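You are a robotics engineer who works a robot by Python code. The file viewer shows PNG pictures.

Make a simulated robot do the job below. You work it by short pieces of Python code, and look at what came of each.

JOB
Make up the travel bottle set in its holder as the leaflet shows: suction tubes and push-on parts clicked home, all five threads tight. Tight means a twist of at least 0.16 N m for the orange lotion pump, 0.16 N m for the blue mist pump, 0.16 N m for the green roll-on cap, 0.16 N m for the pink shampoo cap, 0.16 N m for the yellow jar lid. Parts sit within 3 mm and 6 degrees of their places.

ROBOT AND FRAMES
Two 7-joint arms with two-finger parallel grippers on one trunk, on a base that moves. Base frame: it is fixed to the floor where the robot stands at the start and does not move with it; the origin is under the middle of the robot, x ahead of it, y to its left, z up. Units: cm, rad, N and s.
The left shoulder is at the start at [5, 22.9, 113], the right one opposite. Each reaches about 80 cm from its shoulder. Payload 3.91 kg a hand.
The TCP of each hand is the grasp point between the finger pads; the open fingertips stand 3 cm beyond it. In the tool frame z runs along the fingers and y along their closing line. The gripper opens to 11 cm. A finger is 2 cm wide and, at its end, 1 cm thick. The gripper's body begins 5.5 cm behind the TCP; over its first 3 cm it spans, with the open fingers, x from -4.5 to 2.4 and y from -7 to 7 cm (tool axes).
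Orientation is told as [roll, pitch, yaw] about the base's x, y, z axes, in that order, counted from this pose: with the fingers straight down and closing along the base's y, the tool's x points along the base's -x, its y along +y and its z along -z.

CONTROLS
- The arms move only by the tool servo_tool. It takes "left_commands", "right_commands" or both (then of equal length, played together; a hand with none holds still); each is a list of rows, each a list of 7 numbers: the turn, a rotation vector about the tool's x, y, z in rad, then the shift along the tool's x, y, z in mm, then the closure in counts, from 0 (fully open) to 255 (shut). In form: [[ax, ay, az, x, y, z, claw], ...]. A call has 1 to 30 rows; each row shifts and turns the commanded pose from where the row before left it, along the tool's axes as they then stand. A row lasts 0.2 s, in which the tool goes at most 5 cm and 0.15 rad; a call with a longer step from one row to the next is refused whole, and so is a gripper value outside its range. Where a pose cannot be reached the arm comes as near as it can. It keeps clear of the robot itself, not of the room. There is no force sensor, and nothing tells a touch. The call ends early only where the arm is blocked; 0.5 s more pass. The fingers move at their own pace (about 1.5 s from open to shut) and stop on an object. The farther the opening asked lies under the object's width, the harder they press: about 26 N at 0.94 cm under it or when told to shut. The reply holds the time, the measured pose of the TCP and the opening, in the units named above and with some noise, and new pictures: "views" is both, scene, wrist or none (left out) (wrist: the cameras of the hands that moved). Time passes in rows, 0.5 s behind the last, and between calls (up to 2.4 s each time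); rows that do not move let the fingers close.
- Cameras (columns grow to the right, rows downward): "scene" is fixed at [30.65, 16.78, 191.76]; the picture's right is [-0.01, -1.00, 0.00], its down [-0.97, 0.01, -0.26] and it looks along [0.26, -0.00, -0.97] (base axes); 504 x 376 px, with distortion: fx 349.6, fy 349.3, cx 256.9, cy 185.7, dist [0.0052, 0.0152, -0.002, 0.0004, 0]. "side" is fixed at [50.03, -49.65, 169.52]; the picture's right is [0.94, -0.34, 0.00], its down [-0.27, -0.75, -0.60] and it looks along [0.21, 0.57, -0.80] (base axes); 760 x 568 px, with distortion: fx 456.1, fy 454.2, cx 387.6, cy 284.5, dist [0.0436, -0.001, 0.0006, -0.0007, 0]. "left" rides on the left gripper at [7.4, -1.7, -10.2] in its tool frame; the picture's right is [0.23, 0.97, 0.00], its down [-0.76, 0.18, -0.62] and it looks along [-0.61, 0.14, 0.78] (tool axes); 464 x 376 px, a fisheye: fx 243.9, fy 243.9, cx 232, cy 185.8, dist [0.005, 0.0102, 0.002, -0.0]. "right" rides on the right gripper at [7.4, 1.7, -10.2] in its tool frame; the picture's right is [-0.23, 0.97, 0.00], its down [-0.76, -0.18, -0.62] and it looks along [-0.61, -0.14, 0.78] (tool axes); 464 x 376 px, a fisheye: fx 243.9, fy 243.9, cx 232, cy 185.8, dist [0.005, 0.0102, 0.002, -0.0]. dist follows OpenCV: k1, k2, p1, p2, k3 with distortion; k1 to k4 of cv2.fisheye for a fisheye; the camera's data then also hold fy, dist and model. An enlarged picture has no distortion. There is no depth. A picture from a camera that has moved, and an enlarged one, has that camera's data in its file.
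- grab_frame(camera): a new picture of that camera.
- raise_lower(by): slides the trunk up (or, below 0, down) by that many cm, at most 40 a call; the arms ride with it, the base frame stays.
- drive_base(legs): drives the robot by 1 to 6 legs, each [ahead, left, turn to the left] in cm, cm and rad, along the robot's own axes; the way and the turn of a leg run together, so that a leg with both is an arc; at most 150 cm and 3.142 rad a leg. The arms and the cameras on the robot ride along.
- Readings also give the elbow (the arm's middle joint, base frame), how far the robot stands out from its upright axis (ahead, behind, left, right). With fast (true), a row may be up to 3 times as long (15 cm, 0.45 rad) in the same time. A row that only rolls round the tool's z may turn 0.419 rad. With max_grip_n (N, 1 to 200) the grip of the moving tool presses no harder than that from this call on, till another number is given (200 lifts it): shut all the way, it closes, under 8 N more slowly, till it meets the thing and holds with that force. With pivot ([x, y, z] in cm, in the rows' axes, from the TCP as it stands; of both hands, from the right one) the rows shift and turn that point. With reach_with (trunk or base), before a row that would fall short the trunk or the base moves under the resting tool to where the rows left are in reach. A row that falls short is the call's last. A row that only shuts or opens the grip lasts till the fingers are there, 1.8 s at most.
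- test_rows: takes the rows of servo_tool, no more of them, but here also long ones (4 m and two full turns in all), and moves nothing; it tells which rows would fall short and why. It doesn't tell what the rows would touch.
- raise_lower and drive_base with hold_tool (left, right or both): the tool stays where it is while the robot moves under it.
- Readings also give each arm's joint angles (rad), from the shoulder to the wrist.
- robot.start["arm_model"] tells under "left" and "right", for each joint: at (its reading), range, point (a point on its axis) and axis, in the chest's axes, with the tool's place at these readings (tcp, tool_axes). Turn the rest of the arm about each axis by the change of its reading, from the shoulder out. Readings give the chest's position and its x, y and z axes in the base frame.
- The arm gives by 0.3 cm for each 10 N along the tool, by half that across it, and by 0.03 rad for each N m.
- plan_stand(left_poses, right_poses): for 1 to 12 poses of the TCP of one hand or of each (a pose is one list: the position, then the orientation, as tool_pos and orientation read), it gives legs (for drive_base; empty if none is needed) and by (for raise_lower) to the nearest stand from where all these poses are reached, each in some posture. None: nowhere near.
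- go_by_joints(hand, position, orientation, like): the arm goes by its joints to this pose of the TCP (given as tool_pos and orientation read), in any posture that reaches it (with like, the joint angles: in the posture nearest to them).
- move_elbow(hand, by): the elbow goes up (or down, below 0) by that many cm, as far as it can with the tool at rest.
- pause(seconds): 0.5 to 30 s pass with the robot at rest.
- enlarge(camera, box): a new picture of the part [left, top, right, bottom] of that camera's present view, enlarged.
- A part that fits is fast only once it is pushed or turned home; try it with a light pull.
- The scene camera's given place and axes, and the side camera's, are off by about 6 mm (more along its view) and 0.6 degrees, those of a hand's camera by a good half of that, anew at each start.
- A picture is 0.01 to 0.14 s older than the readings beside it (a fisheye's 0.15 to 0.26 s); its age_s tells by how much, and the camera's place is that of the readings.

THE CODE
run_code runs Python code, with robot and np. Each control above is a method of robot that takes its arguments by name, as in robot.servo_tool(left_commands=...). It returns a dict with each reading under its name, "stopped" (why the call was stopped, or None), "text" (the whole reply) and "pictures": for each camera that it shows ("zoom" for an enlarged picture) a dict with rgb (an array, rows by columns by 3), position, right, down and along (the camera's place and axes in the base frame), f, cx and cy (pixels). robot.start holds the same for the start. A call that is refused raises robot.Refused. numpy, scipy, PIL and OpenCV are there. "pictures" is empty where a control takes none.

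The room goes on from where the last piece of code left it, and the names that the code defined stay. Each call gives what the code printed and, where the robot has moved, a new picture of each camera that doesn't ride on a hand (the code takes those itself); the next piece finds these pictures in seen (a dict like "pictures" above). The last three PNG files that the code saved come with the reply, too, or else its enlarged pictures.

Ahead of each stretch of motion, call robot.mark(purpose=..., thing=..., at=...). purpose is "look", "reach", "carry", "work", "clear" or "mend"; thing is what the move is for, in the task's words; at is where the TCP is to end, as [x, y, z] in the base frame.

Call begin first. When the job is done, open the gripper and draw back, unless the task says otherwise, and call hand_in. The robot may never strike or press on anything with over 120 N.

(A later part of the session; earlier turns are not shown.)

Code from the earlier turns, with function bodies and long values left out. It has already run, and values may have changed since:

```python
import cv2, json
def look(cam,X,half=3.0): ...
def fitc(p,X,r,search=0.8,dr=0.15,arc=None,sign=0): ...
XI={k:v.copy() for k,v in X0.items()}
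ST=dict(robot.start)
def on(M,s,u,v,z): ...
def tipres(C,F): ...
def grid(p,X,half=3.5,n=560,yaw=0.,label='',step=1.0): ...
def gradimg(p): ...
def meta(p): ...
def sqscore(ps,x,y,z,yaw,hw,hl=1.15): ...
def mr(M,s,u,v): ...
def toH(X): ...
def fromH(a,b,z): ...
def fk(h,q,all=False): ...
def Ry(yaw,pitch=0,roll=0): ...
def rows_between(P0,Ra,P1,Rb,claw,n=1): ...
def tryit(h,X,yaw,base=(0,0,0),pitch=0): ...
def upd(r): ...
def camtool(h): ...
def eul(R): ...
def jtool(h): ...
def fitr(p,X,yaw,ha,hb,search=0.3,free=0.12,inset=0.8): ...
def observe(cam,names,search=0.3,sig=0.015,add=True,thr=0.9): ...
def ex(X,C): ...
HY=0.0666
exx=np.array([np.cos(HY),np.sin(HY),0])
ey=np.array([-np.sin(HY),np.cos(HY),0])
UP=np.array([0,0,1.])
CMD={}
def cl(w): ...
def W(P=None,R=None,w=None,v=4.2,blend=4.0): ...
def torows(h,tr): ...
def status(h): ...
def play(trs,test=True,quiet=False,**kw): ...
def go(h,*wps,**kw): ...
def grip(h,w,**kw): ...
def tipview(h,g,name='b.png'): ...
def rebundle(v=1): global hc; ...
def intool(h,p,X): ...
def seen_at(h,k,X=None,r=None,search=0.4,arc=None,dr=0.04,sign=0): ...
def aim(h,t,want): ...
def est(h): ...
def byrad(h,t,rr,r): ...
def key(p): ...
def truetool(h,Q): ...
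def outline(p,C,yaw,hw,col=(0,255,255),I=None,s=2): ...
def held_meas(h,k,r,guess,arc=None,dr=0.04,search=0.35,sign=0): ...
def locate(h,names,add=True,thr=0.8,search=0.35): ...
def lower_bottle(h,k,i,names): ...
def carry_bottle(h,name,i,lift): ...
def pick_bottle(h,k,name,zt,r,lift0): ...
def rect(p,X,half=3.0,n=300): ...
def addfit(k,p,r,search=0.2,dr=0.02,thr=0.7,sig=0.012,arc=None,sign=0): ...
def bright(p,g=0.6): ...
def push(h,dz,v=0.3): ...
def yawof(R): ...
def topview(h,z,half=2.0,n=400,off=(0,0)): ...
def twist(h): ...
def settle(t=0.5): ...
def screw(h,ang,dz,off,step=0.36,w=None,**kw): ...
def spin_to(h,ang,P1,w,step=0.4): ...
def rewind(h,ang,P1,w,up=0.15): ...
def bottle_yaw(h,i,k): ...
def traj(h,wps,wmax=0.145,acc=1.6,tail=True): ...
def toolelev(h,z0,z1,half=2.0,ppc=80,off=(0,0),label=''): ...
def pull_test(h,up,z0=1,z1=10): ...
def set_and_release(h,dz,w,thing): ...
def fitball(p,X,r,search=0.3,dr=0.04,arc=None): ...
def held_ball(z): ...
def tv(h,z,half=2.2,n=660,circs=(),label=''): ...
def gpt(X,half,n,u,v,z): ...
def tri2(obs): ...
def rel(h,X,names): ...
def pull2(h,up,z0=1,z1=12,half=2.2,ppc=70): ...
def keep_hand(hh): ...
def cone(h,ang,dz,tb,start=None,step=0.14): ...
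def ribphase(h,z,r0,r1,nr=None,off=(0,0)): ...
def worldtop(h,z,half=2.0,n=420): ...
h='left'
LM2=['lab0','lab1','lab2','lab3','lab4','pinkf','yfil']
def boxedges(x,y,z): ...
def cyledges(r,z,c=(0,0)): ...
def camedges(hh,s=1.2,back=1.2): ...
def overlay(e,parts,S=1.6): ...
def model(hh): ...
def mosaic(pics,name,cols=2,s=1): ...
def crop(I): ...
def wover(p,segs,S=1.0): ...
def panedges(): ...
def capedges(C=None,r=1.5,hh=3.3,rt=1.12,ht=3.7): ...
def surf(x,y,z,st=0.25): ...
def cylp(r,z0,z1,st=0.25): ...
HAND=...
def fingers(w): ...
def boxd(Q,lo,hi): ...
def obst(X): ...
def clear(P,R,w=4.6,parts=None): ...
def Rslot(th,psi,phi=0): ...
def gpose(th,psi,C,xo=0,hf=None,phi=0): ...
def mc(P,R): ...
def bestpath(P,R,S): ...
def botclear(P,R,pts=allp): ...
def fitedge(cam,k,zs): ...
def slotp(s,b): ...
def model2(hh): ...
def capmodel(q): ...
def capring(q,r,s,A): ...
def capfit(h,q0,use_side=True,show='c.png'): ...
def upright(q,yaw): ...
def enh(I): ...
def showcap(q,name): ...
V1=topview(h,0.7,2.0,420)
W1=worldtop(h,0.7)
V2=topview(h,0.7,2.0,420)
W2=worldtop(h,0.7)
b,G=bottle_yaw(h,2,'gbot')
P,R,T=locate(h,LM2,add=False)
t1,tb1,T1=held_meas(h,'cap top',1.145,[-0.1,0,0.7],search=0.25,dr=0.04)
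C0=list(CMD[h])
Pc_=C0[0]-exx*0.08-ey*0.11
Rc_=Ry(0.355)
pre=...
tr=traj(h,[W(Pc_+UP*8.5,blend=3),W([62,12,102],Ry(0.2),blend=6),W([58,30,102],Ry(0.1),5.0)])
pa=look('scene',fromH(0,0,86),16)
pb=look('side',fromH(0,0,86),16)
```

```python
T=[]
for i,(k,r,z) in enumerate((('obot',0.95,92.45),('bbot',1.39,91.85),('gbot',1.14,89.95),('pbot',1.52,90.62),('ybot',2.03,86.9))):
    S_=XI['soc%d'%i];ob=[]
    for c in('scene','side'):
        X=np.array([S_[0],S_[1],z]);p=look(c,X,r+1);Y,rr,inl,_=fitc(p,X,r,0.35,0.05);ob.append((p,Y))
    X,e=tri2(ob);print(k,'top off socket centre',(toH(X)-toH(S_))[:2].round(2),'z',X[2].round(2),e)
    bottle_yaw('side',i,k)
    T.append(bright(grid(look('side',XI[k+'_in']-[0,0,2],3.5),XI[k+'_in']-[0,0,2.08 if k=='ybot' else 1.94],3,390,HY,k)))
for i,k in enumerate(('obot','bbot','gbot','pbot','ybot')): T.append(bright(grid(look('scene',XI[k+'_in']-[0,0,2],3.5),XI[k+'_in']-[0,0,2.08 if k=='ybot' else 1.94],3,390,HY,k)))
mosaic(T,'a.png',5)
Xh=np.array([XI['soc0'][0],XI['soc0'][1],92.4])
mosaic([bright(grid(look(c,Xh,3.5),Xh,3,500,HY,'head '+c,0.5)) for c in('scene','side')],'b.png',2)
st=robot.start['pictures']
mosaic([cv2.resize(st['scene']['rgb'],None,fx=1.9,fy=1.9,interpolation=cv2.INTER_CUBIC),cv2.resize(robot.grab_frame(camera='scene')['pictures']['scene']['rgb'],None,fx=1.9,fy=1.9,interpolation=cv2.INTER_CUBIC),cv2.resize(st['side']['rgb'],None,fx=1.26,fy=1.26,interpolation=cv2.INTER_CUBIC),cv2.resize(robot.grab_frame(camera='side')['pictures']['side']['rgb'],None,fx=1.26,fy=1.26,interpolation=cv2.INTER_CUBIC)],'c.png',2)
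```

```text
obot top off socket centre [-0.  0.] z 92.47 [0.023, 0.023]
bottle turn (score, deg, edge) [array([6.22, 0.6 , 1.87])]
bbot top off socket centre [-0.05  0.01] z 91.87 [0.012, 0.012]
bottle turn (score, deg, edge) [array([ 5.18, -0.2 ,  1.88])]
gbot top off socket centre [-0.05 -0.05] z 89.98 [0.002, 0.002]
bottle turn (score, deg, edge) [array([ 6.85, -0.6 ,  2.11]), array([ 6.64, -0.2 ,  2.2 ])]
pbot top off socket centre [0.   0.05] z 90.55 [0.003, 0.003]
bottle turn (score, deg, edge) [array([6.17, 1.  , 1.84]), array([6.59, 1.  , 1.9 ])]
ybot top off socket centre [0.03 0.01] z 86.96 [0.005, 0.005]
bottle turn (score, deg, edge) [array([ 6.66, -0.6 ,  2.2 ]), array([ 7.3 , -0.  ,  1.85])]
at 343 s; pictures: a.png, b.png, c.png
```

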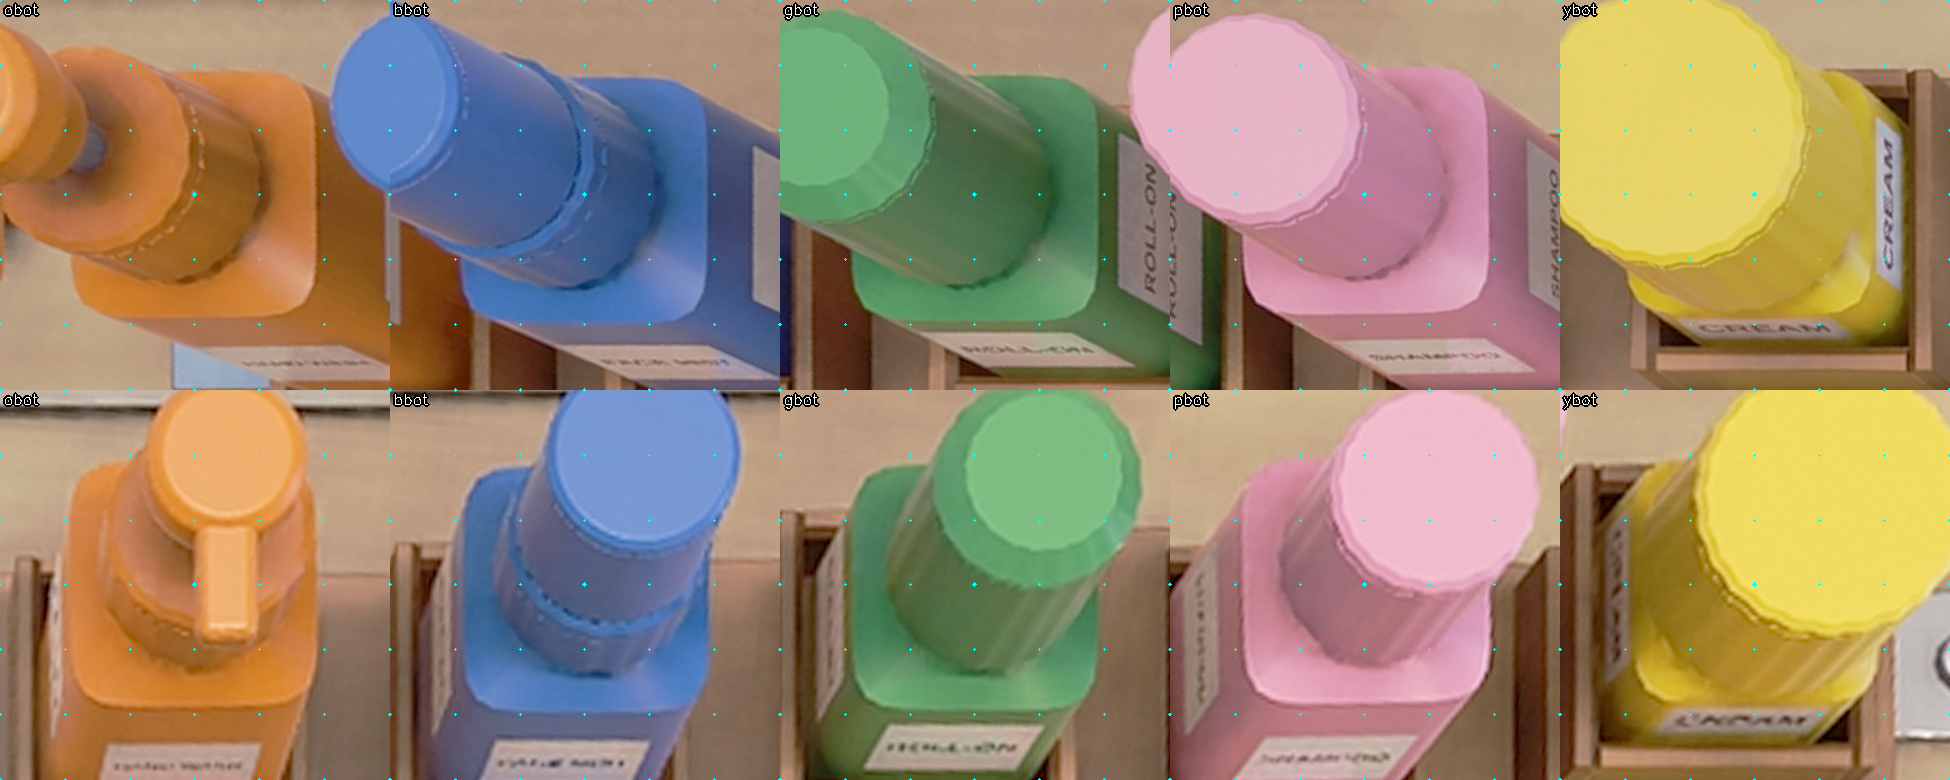

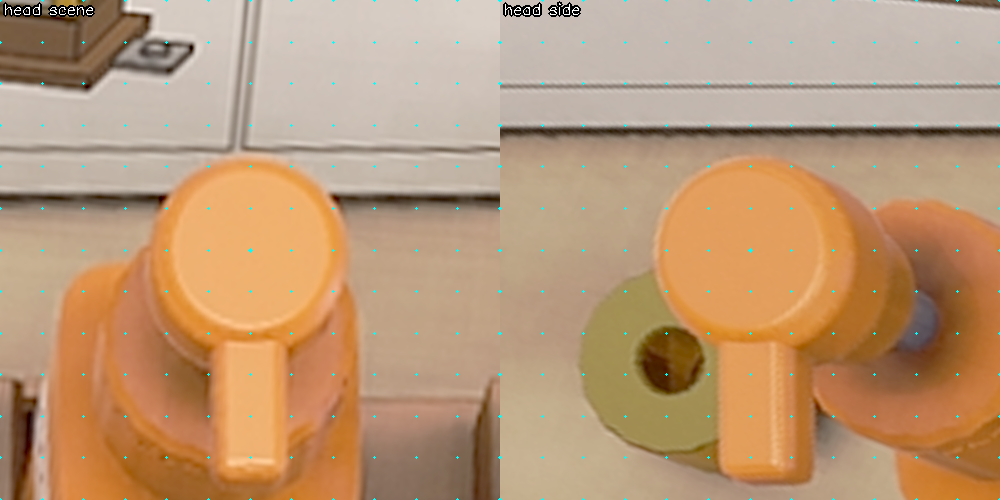

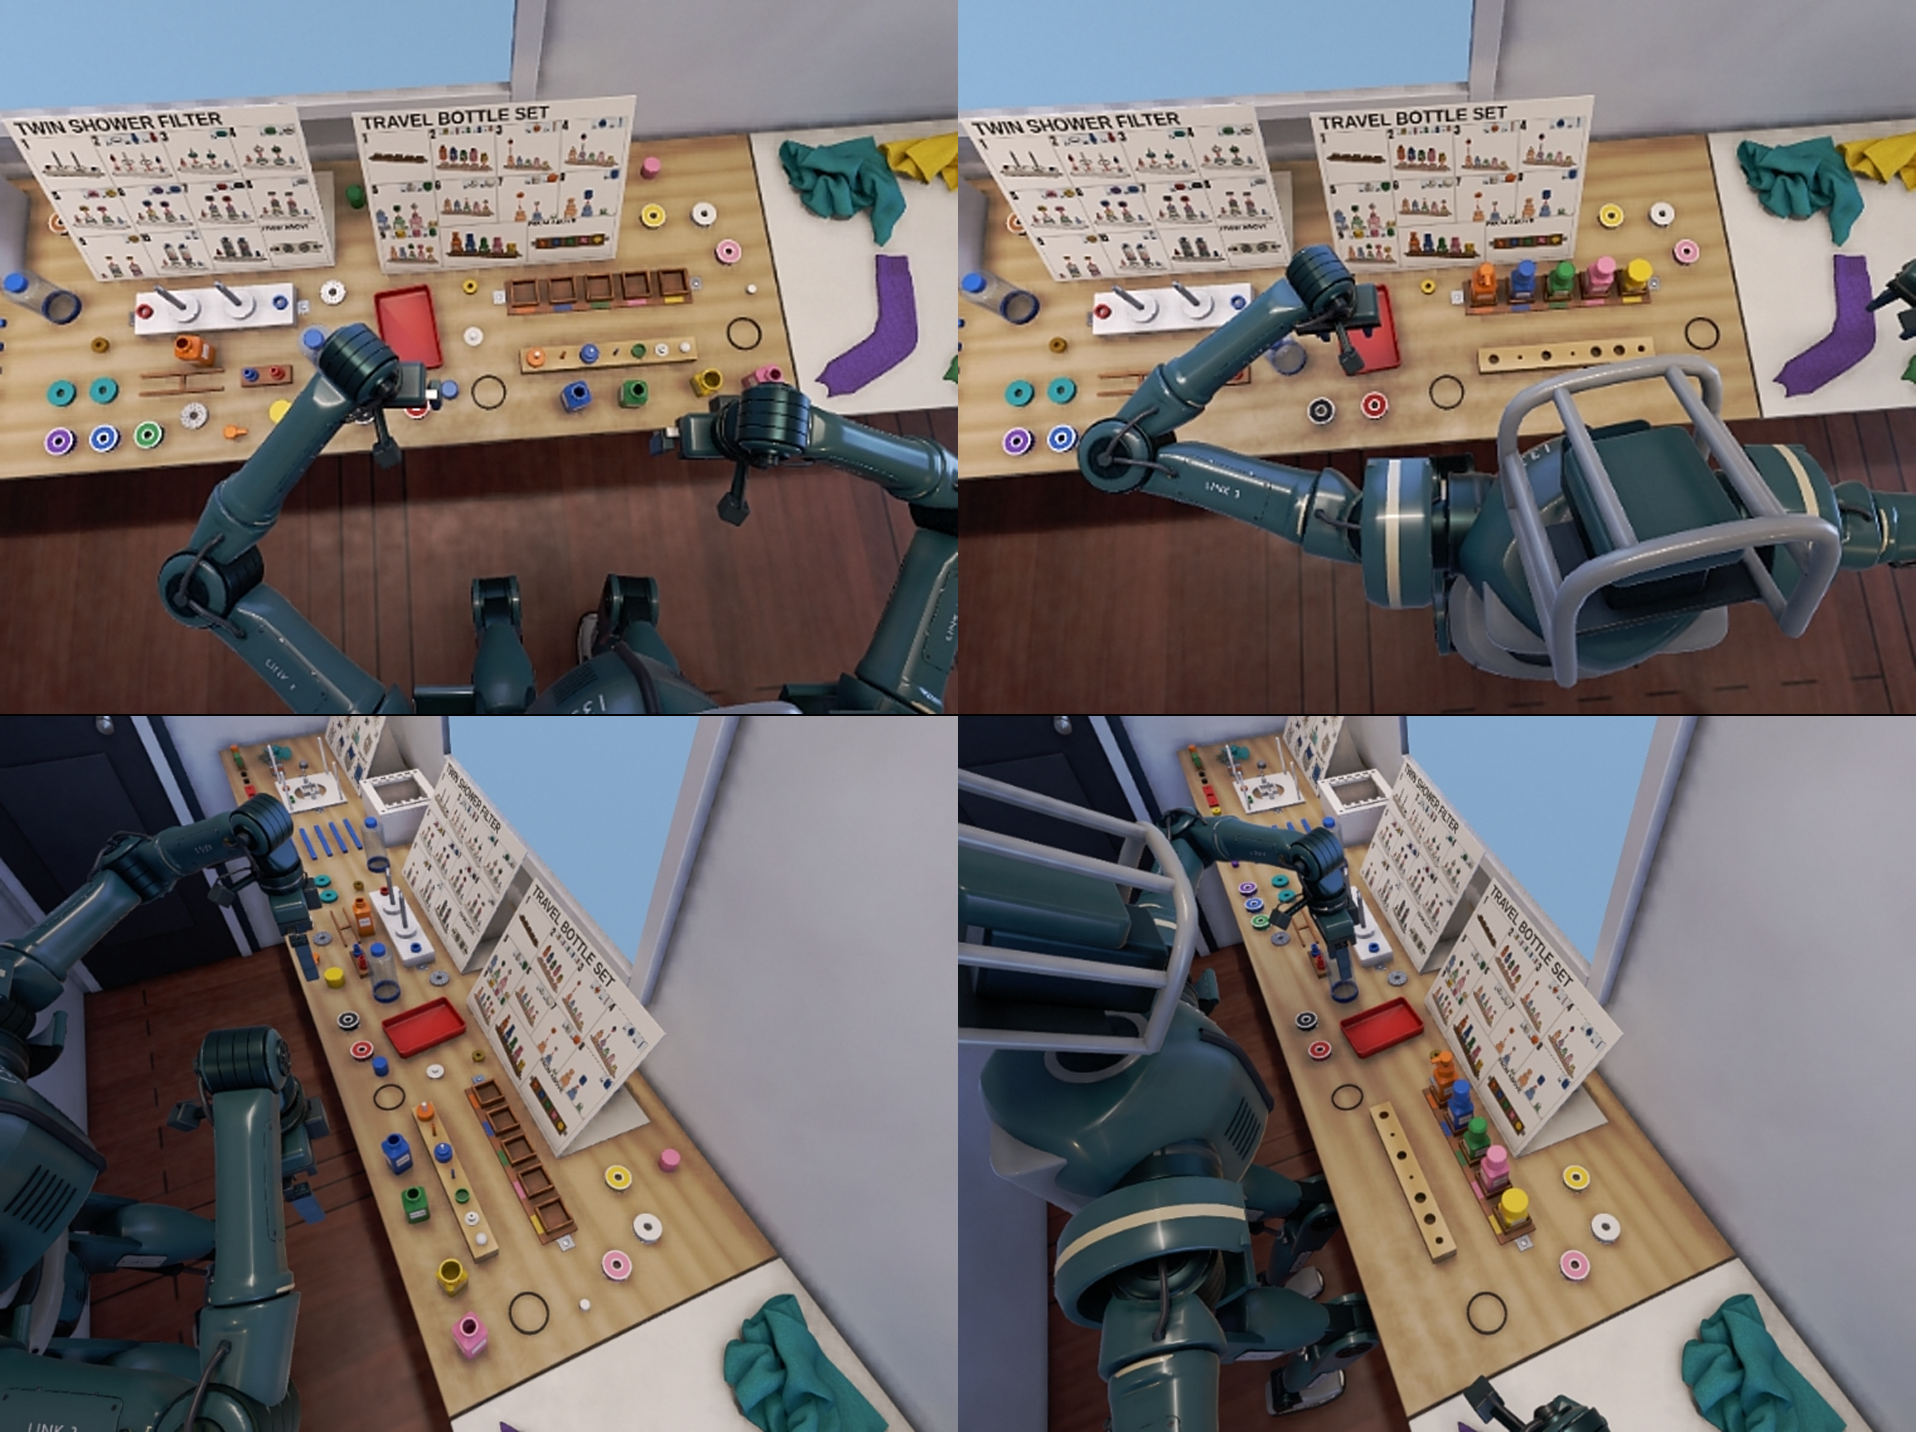

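Request:
hand_in()

```text
Handed in.
```

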